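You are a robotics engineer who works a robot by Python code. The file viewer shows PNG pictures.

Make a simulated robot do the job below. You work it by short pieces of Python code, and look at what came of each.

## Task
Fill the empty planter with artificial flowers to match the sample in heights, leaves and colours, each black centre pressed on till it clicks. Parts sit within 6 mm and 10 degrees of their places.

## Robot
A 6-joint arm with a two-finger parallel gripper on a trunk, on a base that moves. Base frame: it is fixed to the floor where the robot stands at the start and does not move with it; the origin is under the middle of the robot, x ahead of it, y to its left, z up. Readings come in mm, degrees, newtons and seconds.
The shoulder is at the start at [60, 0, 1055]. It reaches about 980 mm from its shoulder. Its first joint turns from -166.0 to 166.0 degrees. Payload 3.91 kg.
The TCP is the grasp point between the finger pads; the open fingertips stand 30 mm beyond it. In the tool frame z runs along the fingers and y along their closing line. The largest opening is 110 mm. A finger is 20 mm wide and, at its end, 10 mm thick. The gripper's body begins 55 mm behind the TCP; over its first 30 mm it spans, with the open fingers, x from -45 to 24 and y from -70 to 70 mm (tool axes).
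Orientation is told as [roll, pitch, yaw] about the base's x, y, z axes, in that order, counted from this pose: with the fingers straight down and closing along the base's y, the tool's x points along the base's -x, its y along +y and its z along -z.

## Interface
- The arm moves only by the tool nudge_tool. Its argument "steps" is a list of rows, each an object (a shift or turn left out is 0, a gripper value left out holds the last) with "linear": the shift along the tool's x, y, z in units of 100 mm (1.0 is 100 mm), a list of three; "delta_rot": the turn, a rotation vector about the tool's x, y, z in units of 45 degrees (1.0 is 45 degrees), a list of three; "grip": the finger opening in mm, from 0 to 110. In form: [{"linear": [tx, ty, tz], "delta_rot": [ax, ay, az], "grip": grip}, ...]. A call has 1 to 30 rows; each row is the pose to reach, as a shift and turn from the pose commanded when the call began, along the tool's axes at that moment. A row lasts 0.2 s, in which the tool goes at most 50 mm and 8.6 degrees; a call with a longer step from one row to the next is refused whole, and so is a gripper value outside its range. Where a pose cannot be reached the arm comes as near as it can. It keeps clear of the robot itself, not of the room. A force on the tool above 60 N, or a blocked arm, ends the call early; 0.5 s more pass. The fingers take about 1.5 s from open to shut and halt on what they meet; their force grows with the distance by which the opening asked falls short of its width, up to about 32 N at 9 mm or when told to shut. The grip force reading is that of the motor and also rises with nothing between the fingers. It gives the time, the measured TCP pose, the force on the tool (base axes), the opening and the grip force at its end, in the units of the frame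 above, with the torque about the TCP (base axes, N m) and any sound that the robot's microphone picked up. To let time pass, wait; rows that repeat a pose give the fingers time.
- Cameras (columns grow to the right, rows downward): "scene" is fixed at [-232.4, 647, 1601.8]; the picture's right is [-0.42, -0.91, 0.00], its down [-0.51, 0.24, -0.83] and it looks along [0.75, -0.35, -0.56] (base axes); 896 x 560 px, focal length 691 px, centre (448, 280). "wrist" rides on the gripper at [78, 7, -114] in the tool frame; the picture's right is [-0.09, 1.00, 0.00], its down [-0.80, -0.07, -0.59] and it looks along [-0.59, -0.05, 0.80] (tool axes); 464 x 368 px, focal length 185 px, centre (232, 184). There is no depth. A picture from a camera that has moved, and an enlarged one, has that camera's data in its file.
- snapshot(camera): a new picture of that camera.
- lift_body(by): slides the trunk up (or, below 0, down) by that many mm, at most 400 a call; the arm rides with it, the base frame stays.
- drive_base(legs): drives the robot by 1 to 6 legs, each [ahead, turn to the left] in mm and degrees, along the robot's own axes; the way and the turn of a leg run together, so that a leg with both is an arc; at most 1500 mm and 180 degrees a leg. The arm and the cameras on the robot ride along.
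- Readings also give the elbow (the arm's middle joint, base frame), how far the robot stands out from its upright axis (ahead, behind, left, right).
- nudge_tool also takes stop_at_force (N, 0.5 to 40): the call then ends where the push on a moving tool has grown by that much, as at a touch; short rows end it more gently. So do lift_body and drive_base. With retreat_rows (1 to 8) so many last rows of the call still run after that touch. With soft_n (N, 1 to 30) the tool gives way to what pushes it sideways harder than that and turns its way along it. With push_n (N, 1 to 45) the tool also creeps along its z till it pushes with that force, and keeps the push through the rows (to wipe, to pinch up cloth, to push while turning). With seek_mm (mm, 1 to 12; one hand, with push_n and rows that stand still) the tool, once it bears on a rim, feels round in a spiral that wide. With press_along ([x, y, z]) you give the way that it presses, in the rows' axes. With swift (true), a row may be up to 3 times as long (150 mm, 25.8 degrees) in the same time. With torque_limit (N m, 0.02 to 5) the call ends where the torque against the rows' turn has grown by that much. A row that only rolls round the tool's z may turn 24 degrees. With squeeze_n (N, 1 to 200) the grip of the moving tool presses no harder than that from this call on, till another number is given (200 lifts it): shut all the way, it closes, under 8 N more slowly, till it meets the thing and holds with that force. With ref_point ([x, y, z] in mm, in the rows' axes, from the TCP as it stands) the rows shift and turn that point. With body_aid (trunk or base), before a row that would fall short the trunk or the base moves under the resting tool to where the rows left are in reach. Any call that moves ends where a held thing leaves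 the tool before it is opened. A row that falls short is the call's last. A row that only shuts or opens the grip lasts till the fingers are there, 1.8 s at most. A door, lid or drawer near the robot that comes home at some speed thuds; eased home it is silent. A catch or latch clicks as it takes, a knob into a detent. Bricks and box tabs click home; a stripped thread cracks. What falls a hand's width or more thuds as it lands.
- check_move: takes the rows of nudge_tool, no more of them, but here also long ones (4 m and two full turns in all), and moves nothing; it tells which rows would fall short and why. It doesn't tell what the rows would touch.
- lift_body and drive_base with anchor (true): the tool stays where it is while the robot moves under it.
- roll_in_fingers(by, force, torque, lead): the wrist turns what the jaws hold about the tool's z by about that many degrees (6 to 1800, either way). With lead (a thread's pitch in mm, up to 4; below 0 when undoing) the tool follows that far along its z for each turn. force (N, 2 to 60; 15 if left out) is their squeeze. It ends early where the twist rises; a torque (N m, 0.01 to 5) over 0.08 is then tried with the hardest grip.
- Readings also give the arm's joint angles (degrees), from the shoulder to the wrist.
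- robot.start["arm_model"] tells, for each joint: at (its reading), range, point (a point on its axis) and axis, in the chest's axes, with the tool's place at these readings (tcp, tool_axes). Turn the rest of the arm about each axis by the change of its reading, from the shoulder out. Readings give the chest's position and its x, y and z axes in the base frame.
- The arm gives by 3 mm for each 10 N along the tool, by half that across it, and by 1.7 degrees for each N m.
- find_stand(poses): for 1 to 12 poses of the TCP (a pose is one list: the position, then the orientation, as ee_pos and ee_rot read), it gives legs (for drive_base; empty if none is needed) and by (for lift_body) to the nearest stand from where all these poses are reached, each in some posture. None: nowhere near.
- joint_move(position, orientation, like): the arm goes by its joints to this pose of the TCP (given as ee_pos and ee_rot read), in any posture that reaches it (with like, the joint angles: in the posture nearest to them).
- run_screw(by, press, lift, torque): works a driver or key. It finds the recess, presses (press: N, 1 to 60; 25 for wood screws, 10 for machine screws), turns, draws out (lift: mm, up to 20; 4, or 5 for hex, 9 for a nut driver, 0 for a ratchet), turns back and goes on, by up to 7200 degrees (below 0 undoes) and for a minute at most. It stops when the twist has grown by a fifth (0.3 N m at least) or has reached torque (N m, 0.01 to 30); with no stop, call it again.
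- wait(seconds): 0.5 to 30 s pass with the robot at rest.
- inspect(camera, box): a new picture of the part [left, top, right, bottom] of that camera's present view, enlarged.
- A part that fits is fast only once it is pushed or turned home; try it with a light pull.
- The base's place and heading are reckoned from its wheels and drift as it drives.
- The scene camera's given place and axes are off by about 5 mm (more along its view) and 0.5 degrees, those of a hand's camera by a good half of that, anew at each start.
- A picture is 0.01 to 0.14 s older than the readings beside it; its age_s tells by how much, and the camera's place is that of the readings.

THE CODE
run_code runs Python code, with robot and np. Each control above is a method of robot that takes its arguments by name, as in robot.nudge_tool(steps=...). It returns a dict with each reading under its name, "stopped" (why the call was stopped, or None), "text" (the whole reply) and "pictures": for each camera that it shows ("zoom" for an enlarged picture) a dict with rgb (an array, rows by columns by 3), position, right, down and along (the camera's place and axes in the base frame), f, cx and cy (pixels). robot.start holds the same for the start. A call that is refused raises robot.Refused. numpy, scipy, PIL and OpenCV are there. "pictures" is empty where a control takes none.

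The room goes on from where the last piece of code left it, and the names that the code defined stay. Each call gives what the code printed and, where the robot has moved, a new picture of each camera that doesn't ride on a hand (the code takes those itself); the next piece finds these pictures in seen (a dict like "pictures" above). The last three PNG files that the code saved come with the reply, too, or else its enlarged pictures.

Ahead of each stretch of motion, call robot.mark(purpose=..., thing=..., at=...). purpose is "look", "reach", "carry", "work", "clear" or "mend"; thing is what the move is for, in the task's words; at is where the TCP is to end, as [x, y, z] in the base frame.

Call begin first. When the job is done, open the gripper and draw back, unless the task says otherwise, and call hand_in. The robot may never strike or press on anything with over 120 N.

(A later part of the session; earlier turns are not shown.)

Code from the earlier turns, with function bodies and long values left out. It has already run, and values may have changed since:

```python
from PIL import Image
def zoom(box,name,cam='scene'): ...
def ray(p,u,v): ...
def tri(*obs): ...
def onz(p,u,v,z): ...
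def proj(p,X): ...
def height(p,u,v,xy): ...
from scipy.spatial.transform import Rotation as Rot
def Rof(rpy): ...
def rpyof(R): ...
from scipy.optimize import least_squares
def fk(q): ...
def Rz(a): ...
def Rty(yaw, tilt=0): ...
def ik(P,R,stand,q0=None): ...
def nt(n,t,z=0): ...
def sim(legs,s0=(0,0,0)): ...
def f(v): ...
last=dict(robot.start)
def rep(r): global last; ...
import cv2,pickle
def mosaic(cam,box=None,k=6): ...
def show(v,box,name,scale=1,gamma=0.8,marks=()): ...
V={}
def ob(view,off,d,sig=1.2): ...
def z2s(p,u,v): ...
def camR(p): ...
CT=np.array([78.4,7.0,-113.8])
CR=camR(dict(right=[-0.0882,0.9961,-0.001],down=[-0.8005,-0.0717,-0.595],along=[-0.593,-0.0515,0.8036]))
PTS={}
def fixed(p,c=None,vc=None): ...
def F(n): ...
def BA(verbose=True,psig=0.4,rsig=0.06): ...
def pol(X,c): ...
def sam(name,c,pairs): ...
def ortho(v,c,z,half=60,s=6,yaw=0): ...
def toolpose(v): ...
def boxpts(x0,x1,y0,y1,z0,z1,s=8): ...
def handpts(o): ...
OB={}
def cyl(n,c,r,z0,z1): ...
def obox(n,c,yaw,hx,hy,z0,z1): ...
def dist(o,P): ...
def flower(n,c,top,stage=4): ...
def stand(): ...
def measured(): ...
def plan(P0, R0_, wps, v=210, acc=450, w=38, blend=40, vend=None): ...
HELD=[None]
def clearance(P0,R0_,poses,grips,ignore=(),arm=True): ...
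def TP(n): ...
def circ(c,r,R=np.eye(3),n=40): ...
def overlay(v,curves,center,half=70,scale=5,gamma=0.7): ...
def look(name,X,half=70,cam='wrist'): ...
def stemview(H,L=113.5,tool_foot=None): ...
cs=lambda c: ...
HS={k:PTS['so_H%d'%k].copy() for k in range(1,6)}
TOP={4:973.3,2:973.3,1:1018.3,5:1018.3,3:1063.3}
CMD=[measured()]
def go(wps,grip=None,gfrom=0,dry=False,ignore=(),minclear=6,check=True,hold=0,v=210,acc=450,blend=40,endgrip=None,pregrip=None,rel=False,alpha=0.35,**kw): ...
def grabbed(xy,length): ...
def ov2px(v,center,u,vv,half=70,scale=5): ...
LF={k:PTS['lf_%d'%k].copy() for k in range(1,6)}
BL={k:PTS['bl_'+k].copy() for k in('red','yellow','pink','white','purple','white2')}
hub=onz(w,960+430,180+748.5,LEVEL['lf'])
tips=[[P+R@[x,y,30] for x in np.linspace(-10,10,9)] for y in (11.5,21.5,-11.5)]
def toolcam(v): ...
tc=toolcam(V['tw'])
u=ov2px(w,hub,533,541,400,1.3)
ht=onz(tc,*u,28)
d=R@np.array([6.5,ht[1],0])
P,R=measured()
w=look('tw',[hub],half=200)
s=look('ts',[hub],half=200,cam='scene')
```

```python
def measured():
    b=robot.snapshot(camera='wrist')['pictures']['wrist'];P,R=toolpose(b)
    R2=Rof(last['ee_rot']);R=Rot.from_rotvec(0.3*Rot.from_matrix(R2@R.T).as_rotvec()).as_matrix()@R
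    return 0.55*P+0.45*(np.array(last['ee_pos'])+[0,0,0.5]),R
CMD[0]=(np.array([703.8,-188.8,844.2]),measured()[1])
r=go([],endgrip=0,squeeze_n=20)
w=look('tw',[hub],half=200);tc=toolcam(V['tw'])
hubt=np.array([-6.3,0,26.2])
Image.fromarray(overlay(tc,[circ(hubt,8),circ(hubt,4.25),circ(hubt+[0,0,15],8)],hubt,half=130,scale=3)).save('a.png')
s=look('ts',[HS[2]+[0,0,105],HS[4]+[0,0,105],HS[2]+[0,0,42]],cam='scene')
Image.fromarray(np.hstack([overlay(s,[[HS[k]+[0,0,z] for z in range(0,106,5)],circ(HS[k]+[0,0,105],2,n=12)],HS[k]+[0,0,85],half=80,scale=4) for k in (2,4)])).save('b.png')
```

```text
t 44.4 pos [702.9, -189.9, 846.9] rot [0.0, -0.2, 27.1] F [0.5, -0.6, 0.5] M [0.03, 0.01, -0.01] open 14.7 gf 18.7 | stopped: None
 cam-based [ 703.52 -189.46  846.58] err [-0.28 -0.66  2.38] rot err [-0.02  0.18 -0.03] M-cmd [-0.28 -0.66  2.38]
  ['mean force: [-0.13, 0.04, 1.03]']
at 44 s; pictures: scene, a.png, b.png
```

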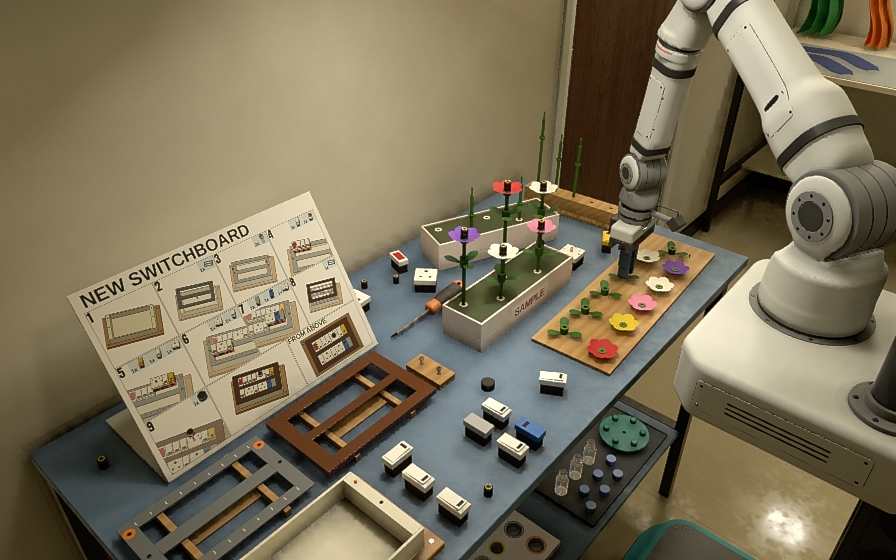

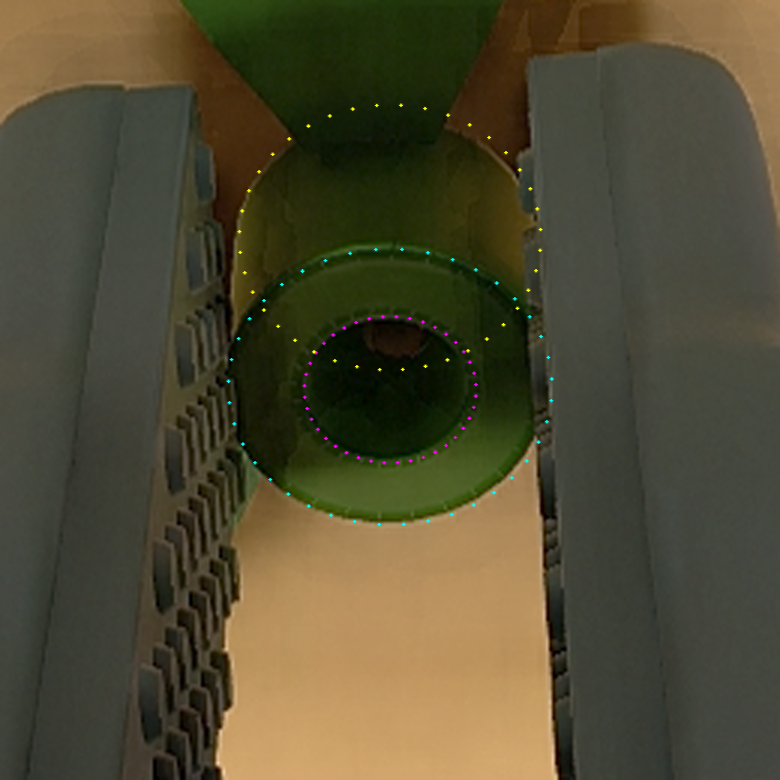

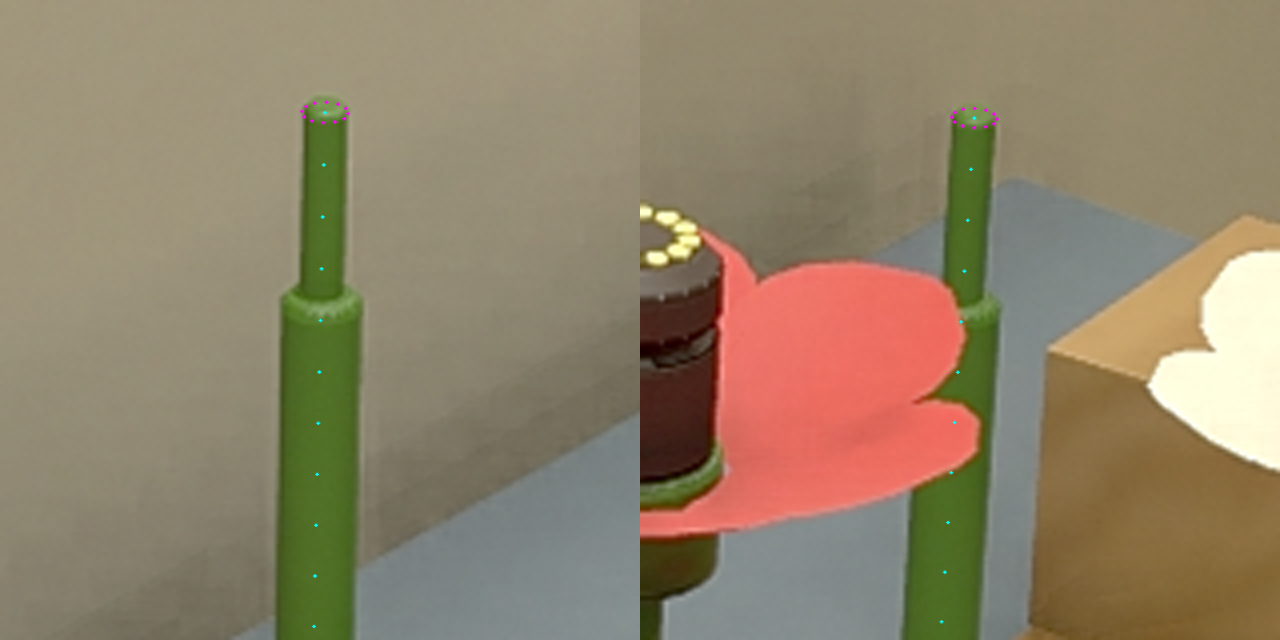

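```python
def heldpart(c,r,z0,z1,rhub=8):
    return np.vstack([circ(c+[0,0,z0],r,n=24),circ(c+[0,0,z0],r*.6,n=16),circ(c+[0,0,z1],rhub,n=10)])
hubt=np.array([-6.1,-0.1,26.2]);HELD[0]=heldpart(hubt,37,1,15);del OB['L4']
TIP={k:HS[k]+[0,0,TOP[k]-973.3+105.4] for k in HS}
P,R=measured();CMD[0]=(0.5*(CMD[0][0]+P),CMD[0][1]);P=CMD[0][0]
Rp=Rty(21.3);Pp=TIP[2]+[0,0,15+6]-Rp@hubt
robot.mark(purpose='carry',thing='leaves onto the short white flower stem',at=(HS[2]+[0,0,57]-Rp@hubt).round().tolist())
r=go([(P+[0,0,110],None,85),(np.array([830,-110,1085]),Rp,120),(Pp+[0,0,62],Rp,45),(Pp,Rp)],ignore=('board',),hold=1,alpha=0.2)
def ringview(k,ct,rad,h,name='a.png',half=230):
    # ct: held part's top centre in tool frame, h: its height
    H=HS[k];w=look('tw',[TIP[k],H],half=120);s=look('ts',[TIP[k]+[0,0,10]],cam='scene');P,R=measured()
    top=P+R@ct;bot=P+R@(ct+[0,0,h]);print('bottom - tip',np.round(bot-TIP[k],2))
    Pw,Rw=toolpose(V['tw'])
    a=overlay(w,[[H+[0,0,z] for z in np.arange(0,TIP[k][2]-H[2]+.1,3)],circ(H,7.5),circ(Pw+Rw@ct,rad),circ(TIP[k],2,n=14)],(TIP[k]*.7+H*.3),half=half,scale=800/(2*half))
    b=overlay(s,[[TIP[k]-[0,0,z] for z in range(0,30,3)],circ(bot,rad),circ(top,rad)],TIP[k]+[0,0,10],half=80,scale=5)
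    Image.fromarray(np.hstack([a[:800],b[:800]])).save(name);return bot
bot=ringview(2,hubt,8,15)
```

```text
rows 17 clear [('f2:tip', 6), ('L3', 7), ('Bwhite', 13), ('table', 13), ('f2:stem', 21)] ik err 0.0 elbow 67..122 j6 -31..-3
t 48.1 pos [920.6, 59.7, 1010.4] rot [0.2, 0.0, 21.3] F [0.0, -0.2, -0.2] M [0.02, 0.0, 0.0] open 14.7 gf 18.6 | stopped: None
 cam-based [ 919.71   60.15 1010.79] err [ 1.28  0.59 -0.56] rot err [0.18 0.16 0.  ] M-cmd [ 1.03  0.47 -0.45]
bottom - tip [1.2 0.7 5.4]
at 48 s; pictures: scene, a.png
```

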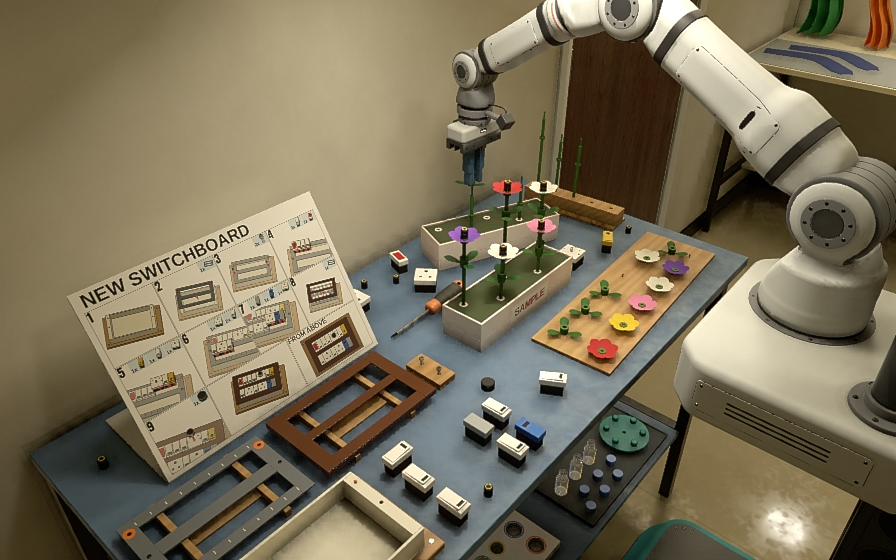

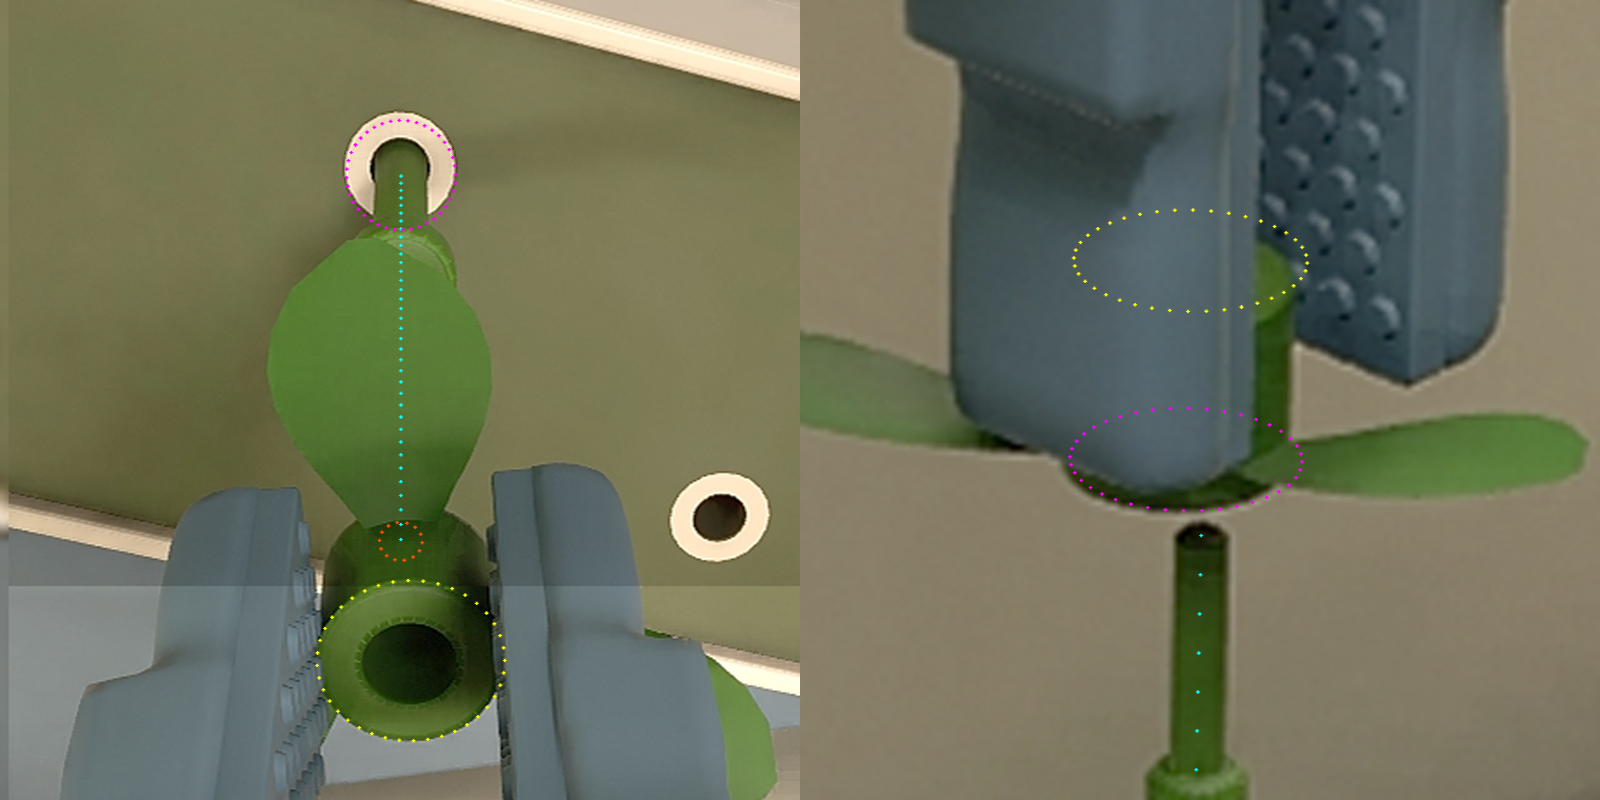

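```python
def ringfit(v,H,r0=7.5):
    s=10;im=ortho(v,H,H[2],14,s).astype(float);g=im[...,0]+im[...,2]
    from scipy.ndimage import map_coordinates,gaussian_filter
    g=gaussian_filter(g,1.2);c=np.array([140.,140.])-.5
    for it in range(3):
        pts=[];rr=np.arange(4.8 if it else 4.5,10.5 if it==0 else 9,0.05)*s
        for a in np.linspace(0,2*np.pi,72,endpoint=False):
            pr=map_coordinates(g,[c[1]+rr*np.sin(a),c[0]+rr*np.cos(a)],order=1);d=np.gradient(pr);i=d.argmin()
            if 6<i<len(rr)-12 and pr[max(0,i-10)]>1.45*pr[i+10] and pr[max(0,i-10)]>0.7*g.max(): pts.append(c+rr[i]*np.array([np.cos(a),np.sin(a)]))
        if len(pts)<18: return None
        pts=np.array(pts);f=least_squares(lambda x:np.linalg.norm(pts-x[:2],axis=1)-x[2],[*c,r0*s],loss='cauchy',f_scale=1);c=f.x[:2]
    return np.array([-(c[1]+.5-140)/s,-(c[0]+.5-140)/s,0]),f.x[2]/s,len(pts)
with np.printoptions(precision=2):
    for k in (1,2,3): print(k,ringfit(F('tw'),HS[k]))
    for k in (2,3,4,5): print('w4',k,ringfit(F('w4'),HS[k]))
P,R=measured();d=np.array([-1.5,-1.15,0])
r=go([(P+d+[0,0,-2],None,1),(P+d+[0,0,-70.5],None)],check=False,v=25,stop_at_force=4,rel=True)
P,R=measured();print('hub top above soil',P+R@hubt-HS[2])
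```

```text
1 (array([-0.75,  0.16,  0.  ]), np.float64(7.518831173668663), 72)
2 (array([-0.97, -0.43,  0.  ]), np.float64(7.512044989899872), 55)
3 (array([-0.84, -0.33,  0.  ]), np.float64(7.67371681227849), 63)
w4 2 (array([-0.07,  0.18,  0.  ]), np.float64(7.5138736215590045), 72)
w4 3 (array([0.03, 0.13, 0.  ]), np.float64(7.505166910429061), 72)
w4 4 (array([-0.04,  0.08,  0.  ]), np.float64(7.505297972857993), 72)
w4 5 (array([-0.09, -0.04,  0.  ]), np.float64(7.499342021943346), 72)
t 51.9 pos [918.4, 57.9, 943.5] rot [0.2, 0.0, 21.3] F [0.7, 1.3, 1.1] M [-0.03, -0.01, 0.0] open 14.7 gf 18.6 | stopped: stopped in row 15: the force on the tool changed by as much as was asked; the commanded pose now lies on the row's line, as far along as the tool got
 cam-based [917.95  57.5  943.16] err [-0.26 -1.5   2.87] rot err [-0.06 -0.11  0.01] M-cmd [0. 0. 0.]
  ["stopped in row 15: the force on the tool changed by as much as was asked; the commanded pose now lies on the row's line, as far along as the tool got"]
hub top above soil [-0.5 -2.  58.2]
at 52 s; pictures: scene
```

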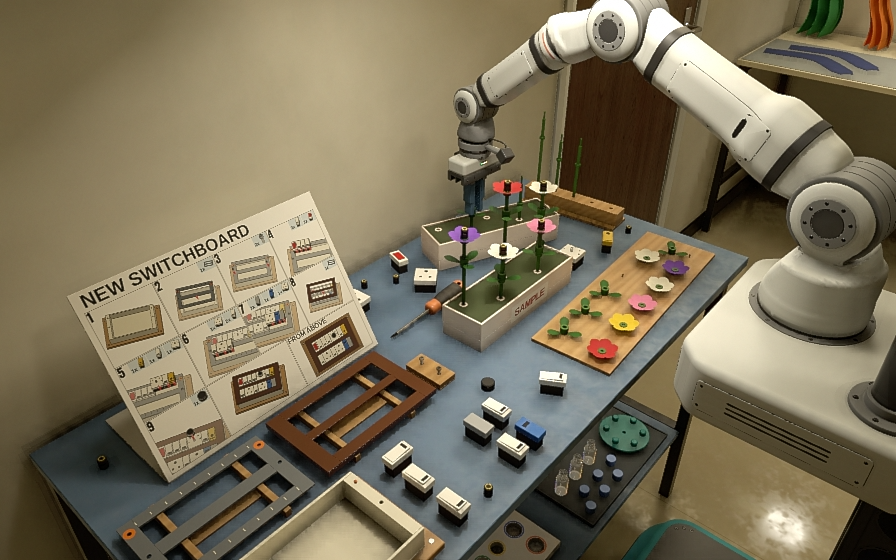

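```python
HELD[0]=None;flower('f2',HS[2],TOP[2],2)
P,R=measured()
robot.mark(purpose='clear',thing='leaves on the short white flower stem',at=(P+[0,0,90]).round().tolist())
r=go([],endgrip=19.5)
w=look('tw',[HS[2]+[0,0,57],HS[2]],half=200);print(ringfit(w,HS[2]),ringfit(w,HS[1]))
Image.fromarray(overlay(w,[circ(HS[2]+[0,0,57],8)],HS[2]+[0,0,57],half=300,scale=1.4)).save('b.png')
CMD[0]=(np.r_[0.5*(P[:2]+(HS[2]-R@hubt)[:2]),P[2]],R);P=CMD[0][0]
def leafpre(k,yaw=27): 
    Rg=Rty(yaw);return LF[k]-Rg@[-6.5,0,26.3],Rg
Pg,Rg=leafpre(3)
robot.mark(purpose='reach',thing='leaves for the pink flower',at=Pg.round().tolist())
r=go([(P+[0,0,150],None,75),(np.array([740,-110,1075]),Rg,90),(Pg+[0,0,120],Rg,60),(Pg+[0,0,9],Rg)],ignore=('f2','L3'),hold=1,alpha=0.2)
def hubview(c,rad=8,name='a.png',half=130,sc=3):
    w=look('tw',[c],half=half);Image.fromarray(overlay(w,[circ(c,rad),[c]],c,half=half,scale=sc)).save(name)
    P,R=toolpose(V['tw']);print('predicted in tool',np.round(R.T@(c-P),2));return w
w=hubview(LF[3])
```

```text
t 52.5 pos [917.2, 56.8, 942.9] rot [0.2, 0.0, 21.3] F [-0.2, -0.2, 1.2] M [0.01, -0.03, -0.03] open 19.7 gf 0.1 | stopped: None
 cam-based [917.19  57.25 942.75] err [-0.76 -0.26 -0.41] rot err [ 0.04  0.04 -0.04] M-cmd [-0.76 -0.26 -0.41]
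  ['mean force: [-0.01, -0.13, 0.87]']
None (array([ 0.3, -0.4,  0. ]), np.float64(7.52051394734738), 51)
rows 19 clear [('board', 20), ('L2', 24), ('table', 30), ('s_white2:cap', 33), ('s_white2:tip', 34)] ik err 0.0 elbow 67..129 j6 -21..-3
t 56.5 pos [665.6, -117.3, 853.9] rot [-0.2, 0.0, 26.9] F [0.7, -0.9, 0.1] M [-0.01, 0.0, 0.0] open 19.7 gf 0.0 | stopped: None
 cam-based [ 665.75 -117.75  853.84] err [-1.44  0.4   0.09] rot err [-0.24 -0.09 -0.11] M-cmd [-1.15  0.32  0.07]
predicted in tool [-7.7 -0.4 34.9]
at 56 s; pictures: scene, b.png, a.png
```

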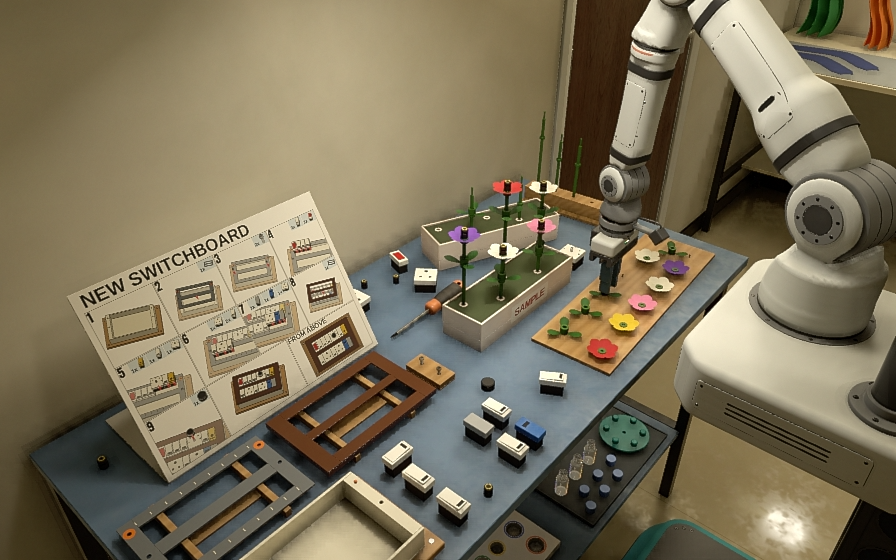

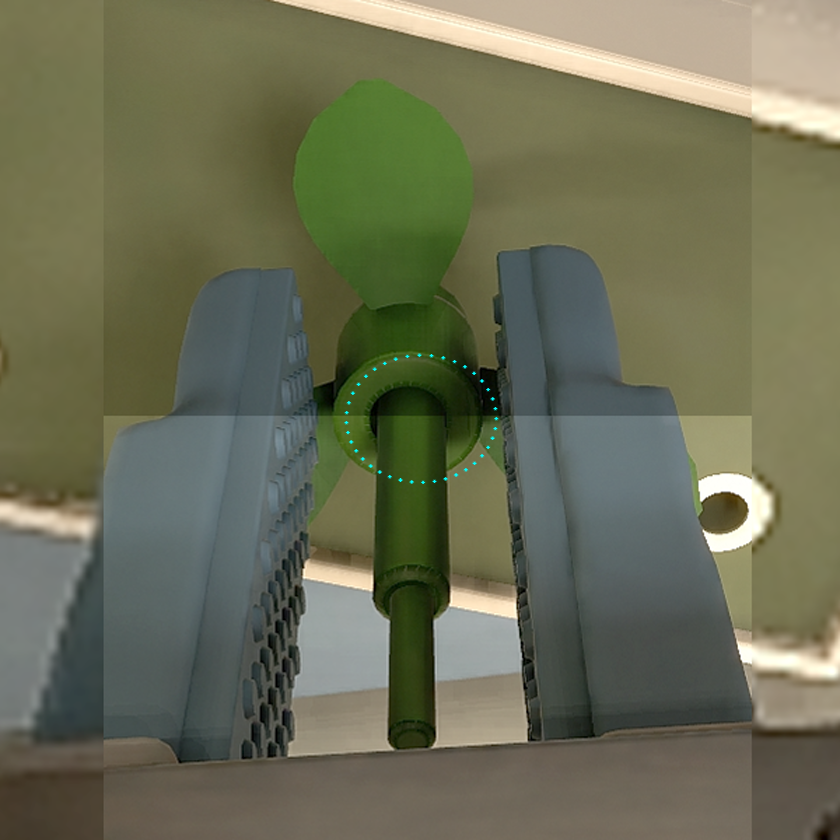

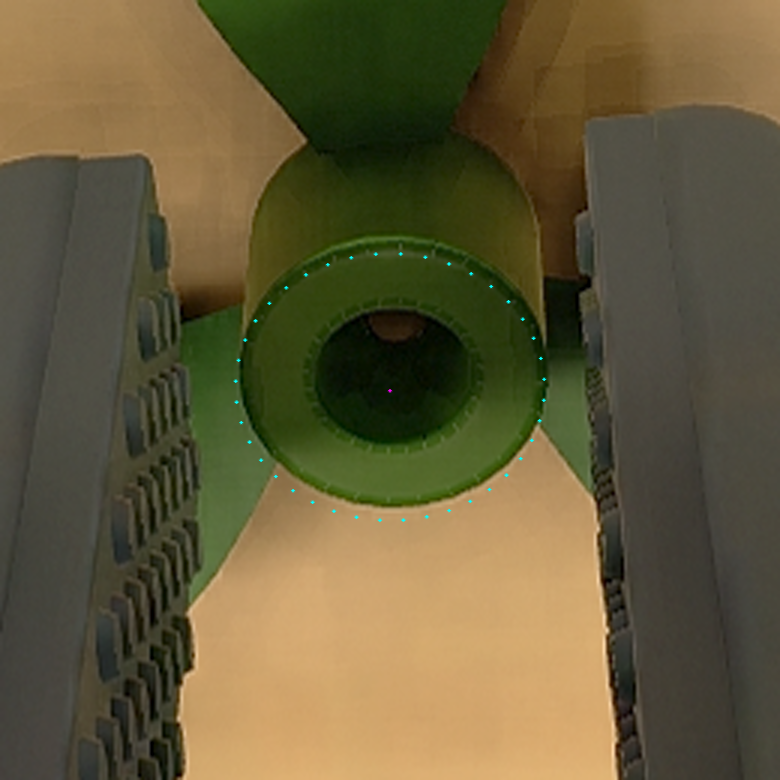

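```python
def intool(c,u,v,z,half=130,sc=3):
    return onz(toolcam(V['tw']),*ov2px(F('tw'),c,u,v,half,sc),z)
ht=intool(LF[3],393,377,35.2);print(ht)
P,R=measured()
r=go([(P+R@(ht-[-6.5,0,26.3]),None)],check=False,v=30,acc=150,rel=True,hold=1,endgrip=0,squeeze_n=20)
def heldview(ct,rad=8,rin=4.25,h=15,name='a.png',half=130,sc=3):
    P,R=measured();w=look('tw',[P+R@ct],half=half);tc=toolcam(V['tw'])
    Image.fromarray(overlay(tc,[circ(ct,rad),circ(ct,rin),circ(ct+[0,0,h],rad)],ct,half=half,scale=sc)).save(name)
hubt=np.array([-6.5,0,26.3]);heldview(hubt)
```

```text
[-7.  -0.2 35.2]
t 58.1 pos [666.5, -117.8, 846.1] rot [-0.2, 0.0, 26.9] F [0.1, -0.8, 0.7] M [-0.01, 0.02, 0.01] open 14.9 gf 18.7 | stopped: None
 cam-based [ 666.99 -118.24  845.74] err [ 0.64 -0.49  0.79] rot err [ 0.01 -0.02 -0.07] M-cmd [-0.5  -0.2   0.86]
  ['mean force: [-0.05, -0.16, 0.63]']
at 58 s; pictures: scene, a.png
```

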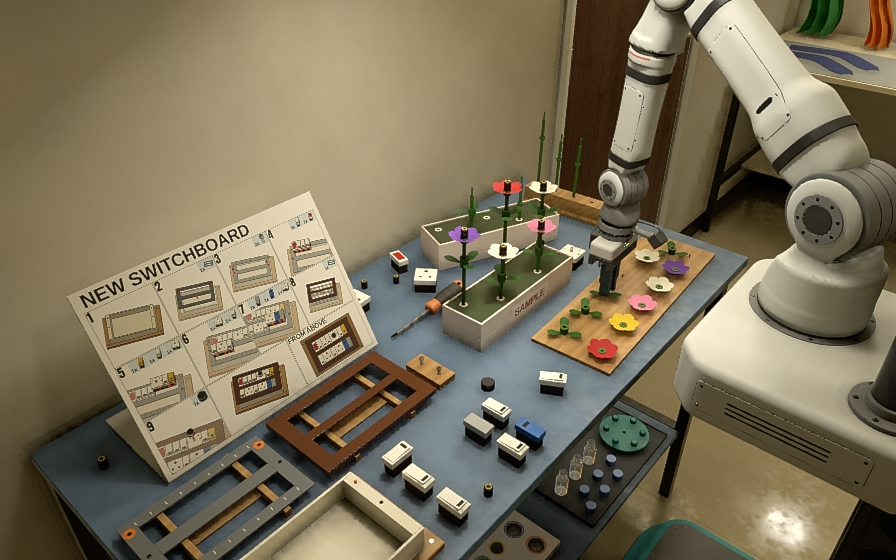

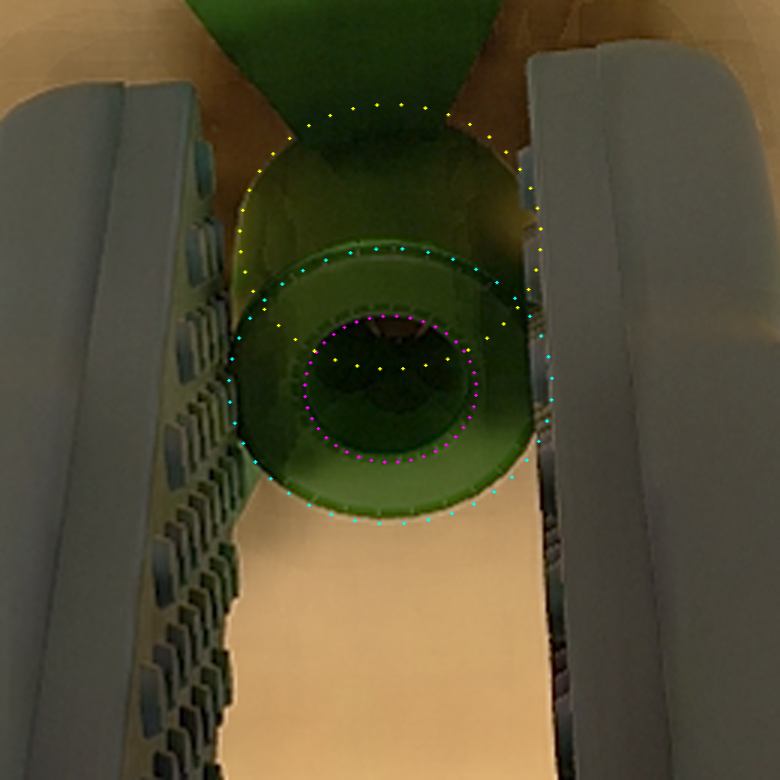

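```python
hubt=np.array([-6.3,-0.15,26.6]);HELD[0]=heldpart(hubt,37,1,15);del OB['L3']
P=CMD[0][0]
Rp=Rty(1.8);Pp=TIP[4]+[0,0,15+6]-Rp@hubt
robot.mark(purpose='carry',thing='leaves onto the pink flower stem',at=(HS[4]+[0,0,57]-Rp@hubt).round().tolist())
r=go([(P+[0,0,110],None,85),(np.array([800,-150,1070]),Rp,120),(Pp+[0,0,58],Rp,42),(Pp,Rp)],ignore=('board','f4'),hold=1,alpha=0.2)
def fixpose(ks,name='tw'):
    o=[ringfit(F(name),HS[k]) for k in ks];print([None if x is None else (np.round(x[0][:2],2).tolist(),x[2]) for x in o])
    o=[x for x in o if x is not None and abs(x[1]-7.5)<0.25];off=sum(x[0]*x[2] for x in o)/sum(x[2] for x in o)
    P,R=toolpose(V[name]);return P-off,R
bot=ringview(4,hubt,8,15)
Pt,Rt_=fixpose((4,3,5));d=(TIP[4]-(Pt+Rt_@(hubt+[0,0,15])))*[1,1,0];print('correction',np.round(d,2))
```

```text
rows 16 clear [('L2', 6), ('table', 12), ('Bpink', 14), ('s_pink:leaf', 35), ('sample', 39)] ik err 0.0 elbow 74..128 j6 -21..7
t 61.6 pos [922.9, -60.4, 1012.1] rot [0.0, 0.3, 1.9] F [0.0, -0.1, 1.3] M [0.0, -0.01, 0.0] open 14.9 gf 19.1 | stopped: None
 cam-based [ 922.64  -60.5  1012.07] err [-0.21 -1.73  0.26] rot err [-0.17  0.29  0.1 ] M-cmd [-0.17 -1.38  0.21]
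bottom - tip [-0.4 -1.8  6.2]
[([-0.45, -2.08], 56), ([-0.36, -1.92], 71), ([-0.37, -2.33], 42)]
correction [ 0.2 -0.1 -0. ]
at 62 s; pictures: scene, a.png
```

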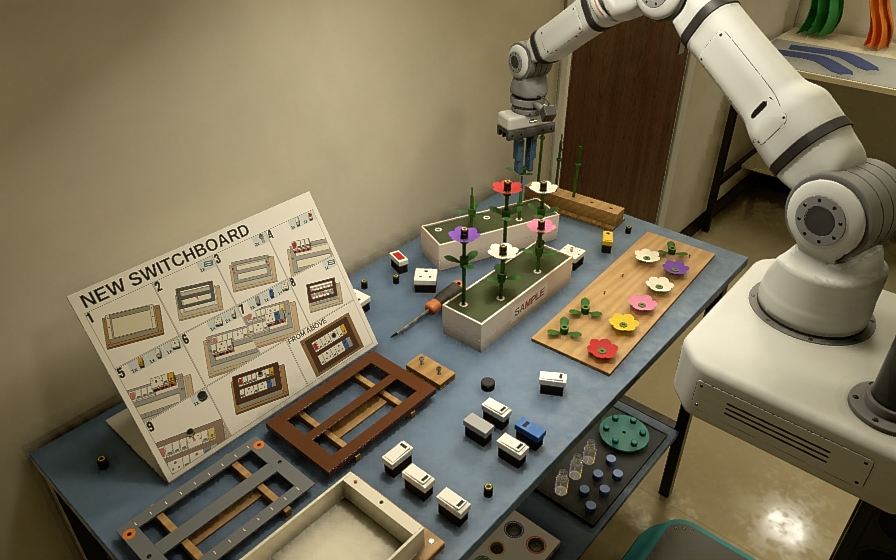

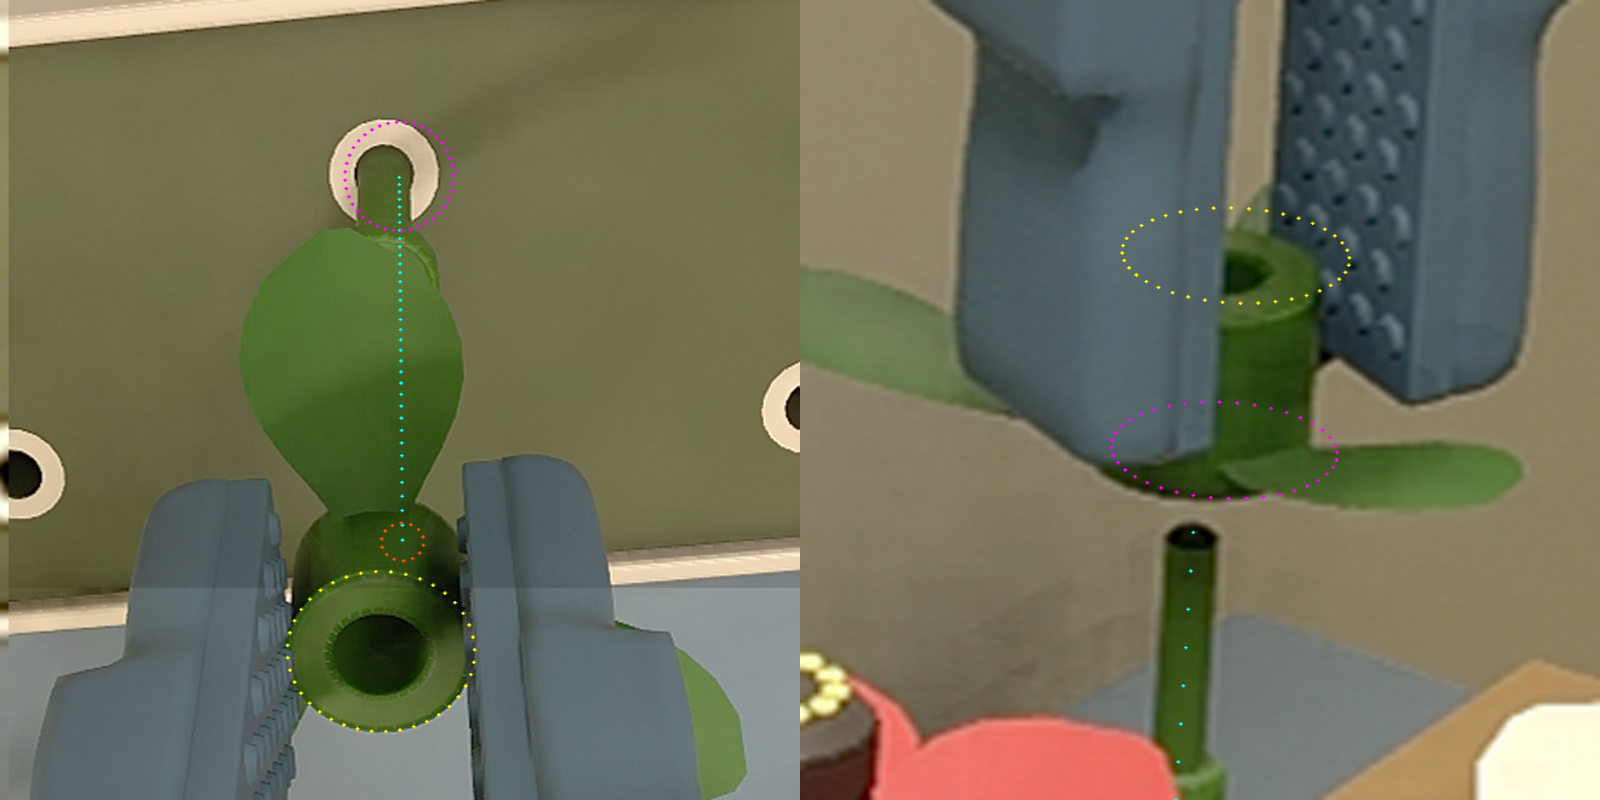

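```python
CMD[0]=(np.r_[Pt[:2],CMD[0][0][2]],CMD[0][1])
def godown(d,depth,force=4,v=25,**kw):
    # straight down in commanded coordinates; keeps x,y of the command after a stop
    P,R=CMD[0];r=go([(P+d+[0,0,-min(2,depth/2)],None,1),(P+d+[0,0,-depth],None)],check=False,v=v,stop_at_force=force,alpha=0,**kw)
    M=measured()[0];CMD[0]=(np.r_[(P+d)[:2],(M[2]-0.3*r['force'][2]) if r['stopped'] else P[2]-depth],R);return r
r=godown(d,70.5)
P,R=measured();print('hub top above soil',P+R@hubt-HS[4])
print('petals',[pol(tri((F('s1'),a[0]+3150,a[1]+1300),(F('w1'),b[0]+1760,b[1]+200))[0],PTS['bl_pink']) for a,b in [((600+395/4,440+157/4),(107,350)),((600+160/4,440+208/4),(163,380)),((600+650/4,440+253/4),(121,258))]])
```

```text
t 65.4 pos [923.0, -59.8, 942.6] rot [0.0, 0.3, 1.9] F [-0.2, -0.2, 2.6] M [-0.06, 0.02, 0.0] open 14.9 gf 18.3 | stopped: stopped in row 15: the force on the tool changed by as much as was asked; the commanded pose now lies on the row's line, as far along as the tool got
 cam-based [923.21 -59.85 942.35] err [ 0.15 -1.25  0.99] rot err [-0.14  0.18  0.08] M-cmd [0. 0. 0.]
  ["stopped in row 15: the force on the tool changed by as much as was asked; the commanded pose now lies on the row's line, as far along as the tool got"]
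hub top above soil [ 0.3 -1.2 56.9]
petals [array([ 22.6, -31.5,   4.3]), array([23.4, 29.2,  5.4]), array([ 22.6, -99.8,   5.2])]
at 65 s; pictures: scene
```

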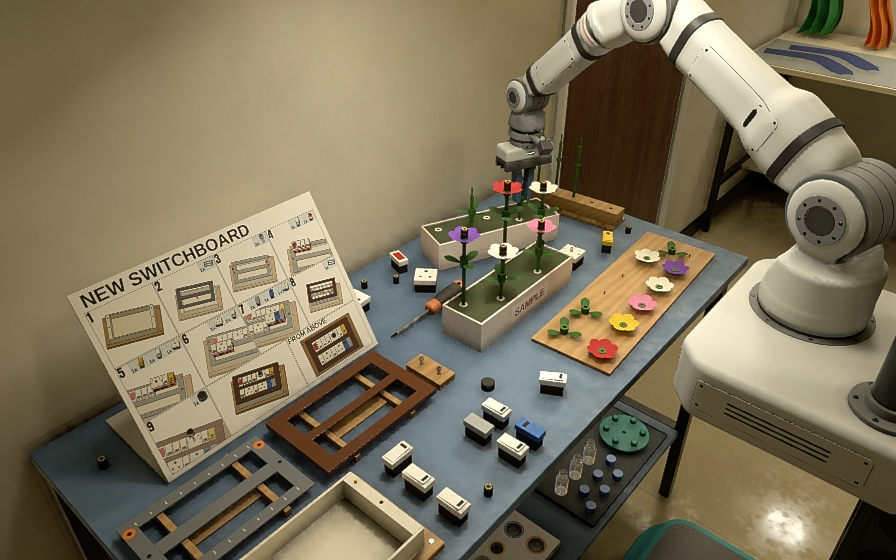

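```python
HELD[0]=None;flower('f4',HS[4],TOP[4],2)
P,R=CMD[0]
robot.mark(purpose='clear',thing='leaves on the pink flower stem',at=(P+[0,0,90]).round().tolist())
r=go([],endgrip=19.5)
Rg=Rty(-1.5);Pg=BL['pink']-Rg@[0,0,26.5]
robot.mark(purpose='reach',thing='pink blossom',at=Pg.round().tolist())
r=go([(P+[0,0,140],None,70),(np.array([740,-150,1060]),Rg,100),(Pg+[0,0,130],Rg,70),(Pg+[0,0,17],Rg)],ignore=('f4','Bpink'),hold=1,alpha=0.1,grip=64,gfrom=4)
w=hubview(BL['pink'],7.5,half=280,sc=1.6)
SC={'purple':(PTS['so_purple'],1018.3),'white1':(PTS['so_white1'],973.3),'red':(PTS['sc_red'],1063.3),'pink':(PTS['so_pink'],973.3),'white2':(PTS['so_pink']+(PTS['so_pink']-PTS['so_white1'])*0+(np.r_[PTS['sc_red'][:2],0]-np.r_[PTS['so_white1'][:2],0]),1018.3)}
ims=[]
for k,(c,top) in SC.items():
    a=np.ascontiguousarray(ortho(F('s1'),c,top-18.2+5.5,36,4.4));n=a.shape[0]//2
    cv2.circle(a,(n,n),int(23*4.4),(0,255,255),1);cv2.circle(a,(n,n),2,(0,255,255),-1);ims.append(a)
Image.fromarray(np.hstack(ims)).save('b.png');print(n)
```

```text
t 66.2 pos [923.0, -58.2, 942.3] rot [0.0, 0.3, 1.9] F [0.0, 0.1, -0.7] M [0.0, 0.01, 0.0] open 19.4 gf 0.0 | stopped: None
 cam-based [922.71 -59.22 942.72] err [-0.35 -0.61  1.15] rot err [-0.09  0.22  0.13] M-cmd [-0.35 -0.61  1.15]
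  ['mean force: [0.27, 0.24, 0.88]']
rows 19 clear [('Bwhite', 12), ('Byellow', 12), ('board', 23), ('table', 33), ('s_white2:cap', 34)] ik err 0.0 elbow 74..140 j6 3..7
t 70.2 pos [602.1, -152.6, 857.9] rot [0.1, 0.1, -1.6] F [-0.2, 0.5, 0.0] M [0.01, 0.0, -0.05] open 64.1 gf 0.0 | stopped: None
 cam-based [ 601.94 -152.    858.81] err [0.   0.3  1.81] rot err [-0.03  0.12 -0.12] M-cmd [0.   0.27 1.63]
predicted in tool [-0.2 -0.7 45.6]
158
at 70 s; pictures: scene, a.png, b.png
```

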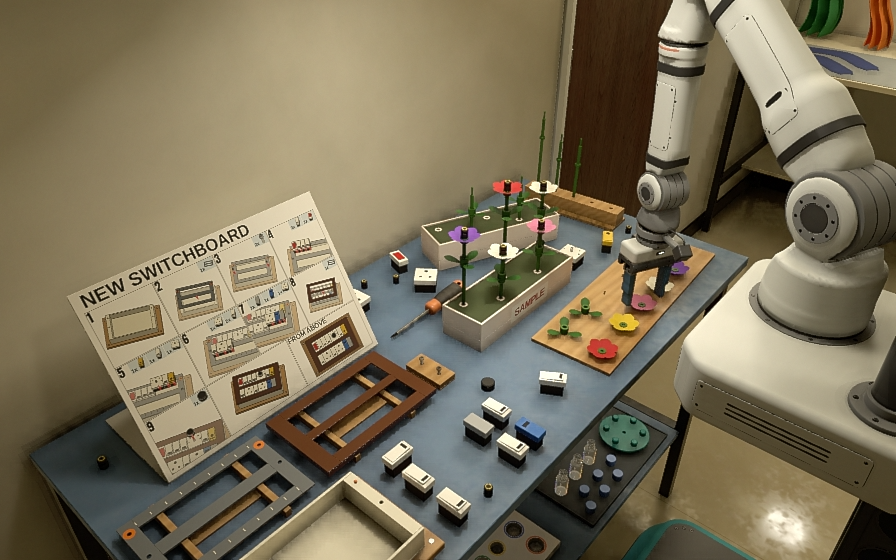

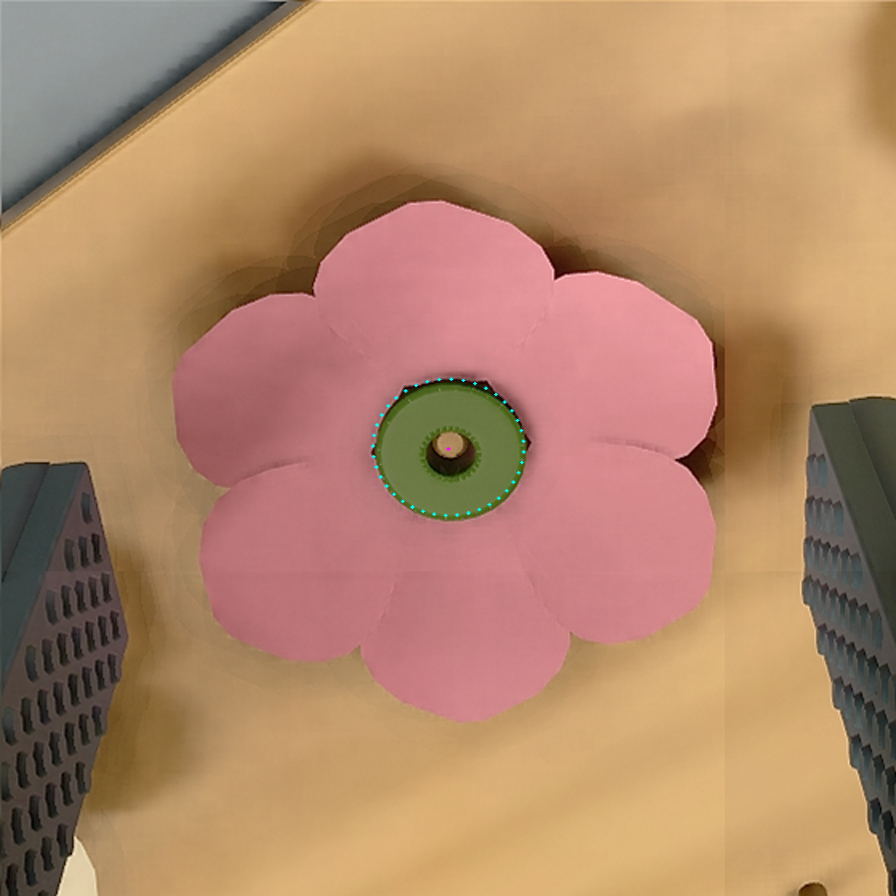

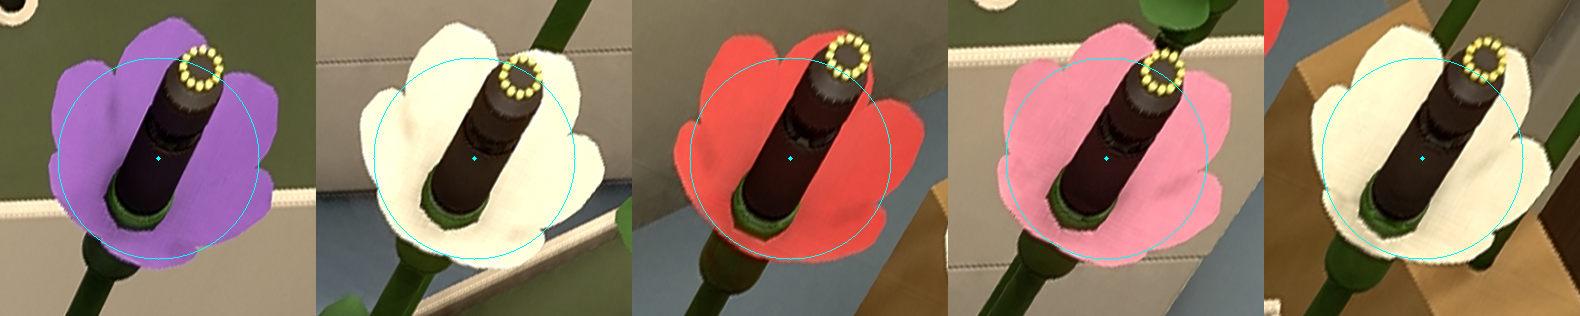

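```python
ht=intool(BL['pink'],450,452,45,280,1.6);print(ht)
P,R=CMD[0]
r=go([(P+R@(ht-[0,0,26.5]),None)],check=False,v=50,acc=200,hold=1,endgrip=0,squeeze_n=10,alpha=0.1)
blt=np.array([0,0,26.5]);heldview(blt,7.5,2.5,10,half=280,sc=1.6)
s=look('ts',[BL['pink']],cam='scene');Image.fromarray(overlay(s,[circ(BL['pink'],7.5)],BL['pink'],half=130,scale=3)).save('b.png')
```

```text
[-0.3 -0.6 45. ]
t 72.9 pos [601.9, -154.1, 840.0] rot [0.1, 0.1, -1.6] F [-0.1, 0.8, 0.3] M [-0.01, 0.01, 0.0] open 49.4 gf 8.3 | stopped: None
 cam-based [ 602.61 -153.7   840.52] err [ 0.42 -0.87  1.85] rot err [-0.05  0.11 -0.22] M-cmd [ 0.38 -0.78  1.67]
  ['mean force: [-0.02, -0.13, 0.14]']
at 73 s; pictures: scene, a.png, b.png
```

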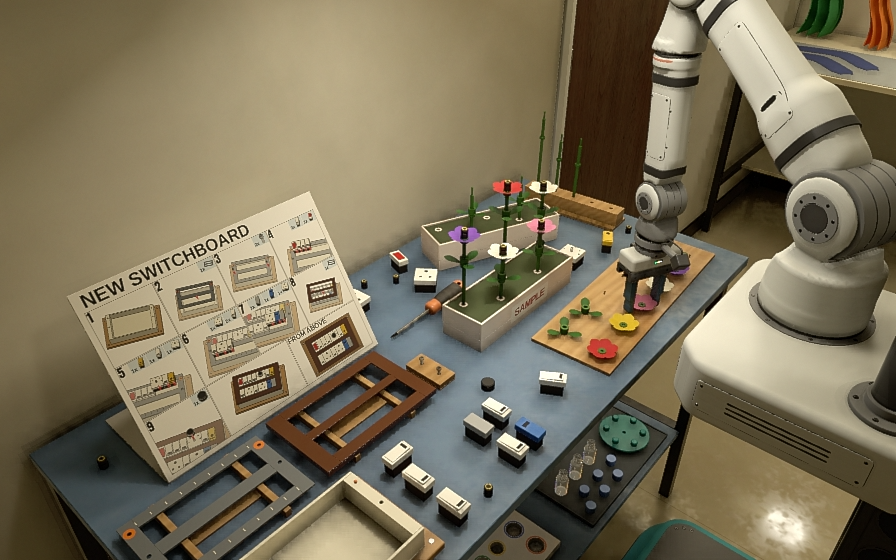

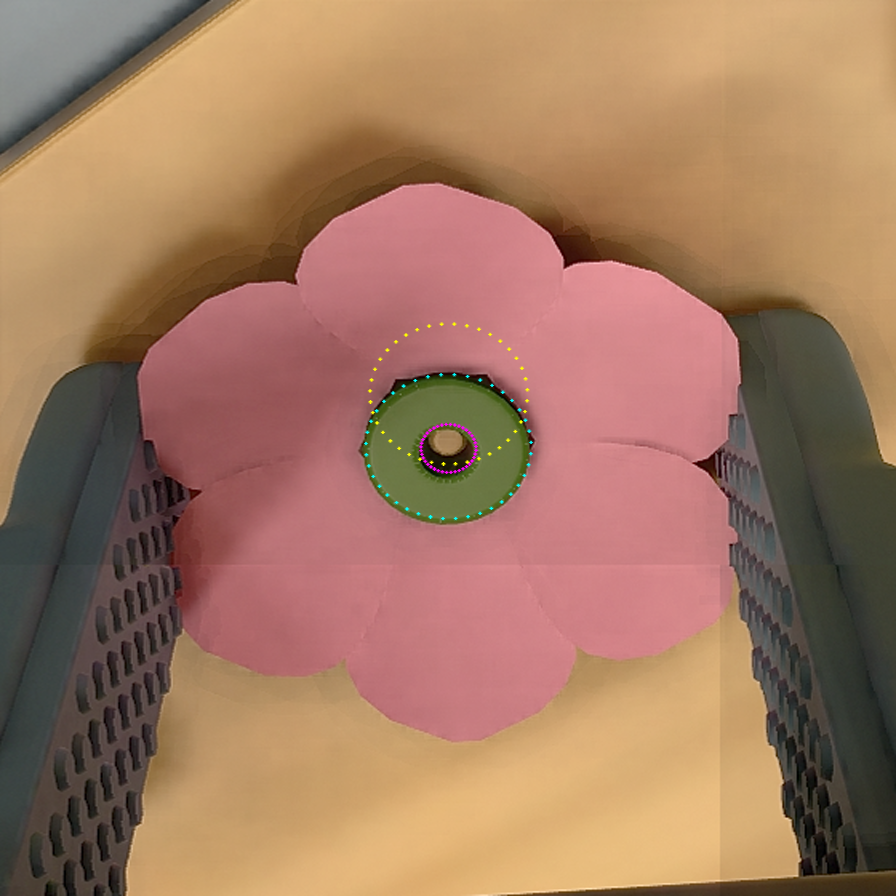

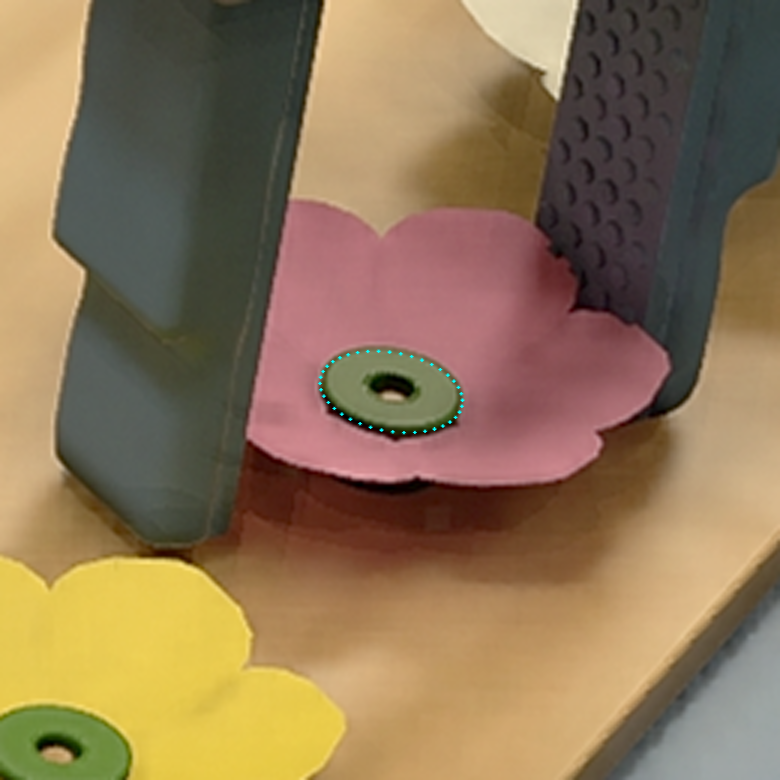

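```python
blt=np.array([-0.4,-0.15,26.8]);HELD[0]=heldpart(blt,29,-6,10);del OB['Bpink']
CMD[0]=(CMD[0][0]+[0,0,1.2],CMD[0][1]);P=CMD[0][0]
Rp=Rty(33.8);Pp=TIP[4]+[0,0,10+4]-Rp@blt
robot.mark(purpose='carry',thing='pink blossom onto its stem',at=(HS[4]+[0,0,96.4]-Rp@blt).round().tolist())
r=go([(P+[0,0,110],None,85),(np.array([780,-160,1065]),Rty(20),130),(Pp+[0,0,58],Rp,42),(Pp,Rp)],ignore=('board','f4'),hold=1,alpha=0.1)
bot=ringview(4,blt,7.5,10)
Pt,Rt_=fixpose((4,3,5));d=(TIP[4]-(Pt+Rt_@(blt+[0,0,10])))*[1,1,0];print('correction',np.round(d,2),'cmd',np.round(CMD[0][0]-Pt,2))
```

```text
rows 17 clear [('table', 12), ('Bwhite', 16), ('Byellow', 17), ('L2', 38), ('s_white2:blossom', 47)] ik err 0.0 elbow 73..139 j6 -25..3
t 76.6 pos [929.6, -59.8, 1003.5] rot [0.0, 0.0, 33.6] F [0.1, 0.1, -0.2] M [0.02, 0.0, -0.05] open 49.2 gf 8.0 | stopped: None
 cam-based [ 929.84  -59.22 1004.82] err [ 1.11 -0.4  -0.19] rot err [ 0.    0.01 -0.09] M-cmd [ 1.   -0.36 -0.17]
bottom - tip [ 1.1 -0.4  3.8]
[([1.03, 0.43], 28), None, ([1.27, 0.31], 62)]
correction [-0.1  0.3 -0. ] cmd [-0.   0.2 -0.5]
at 77 s; pictures: scene, a.png
```

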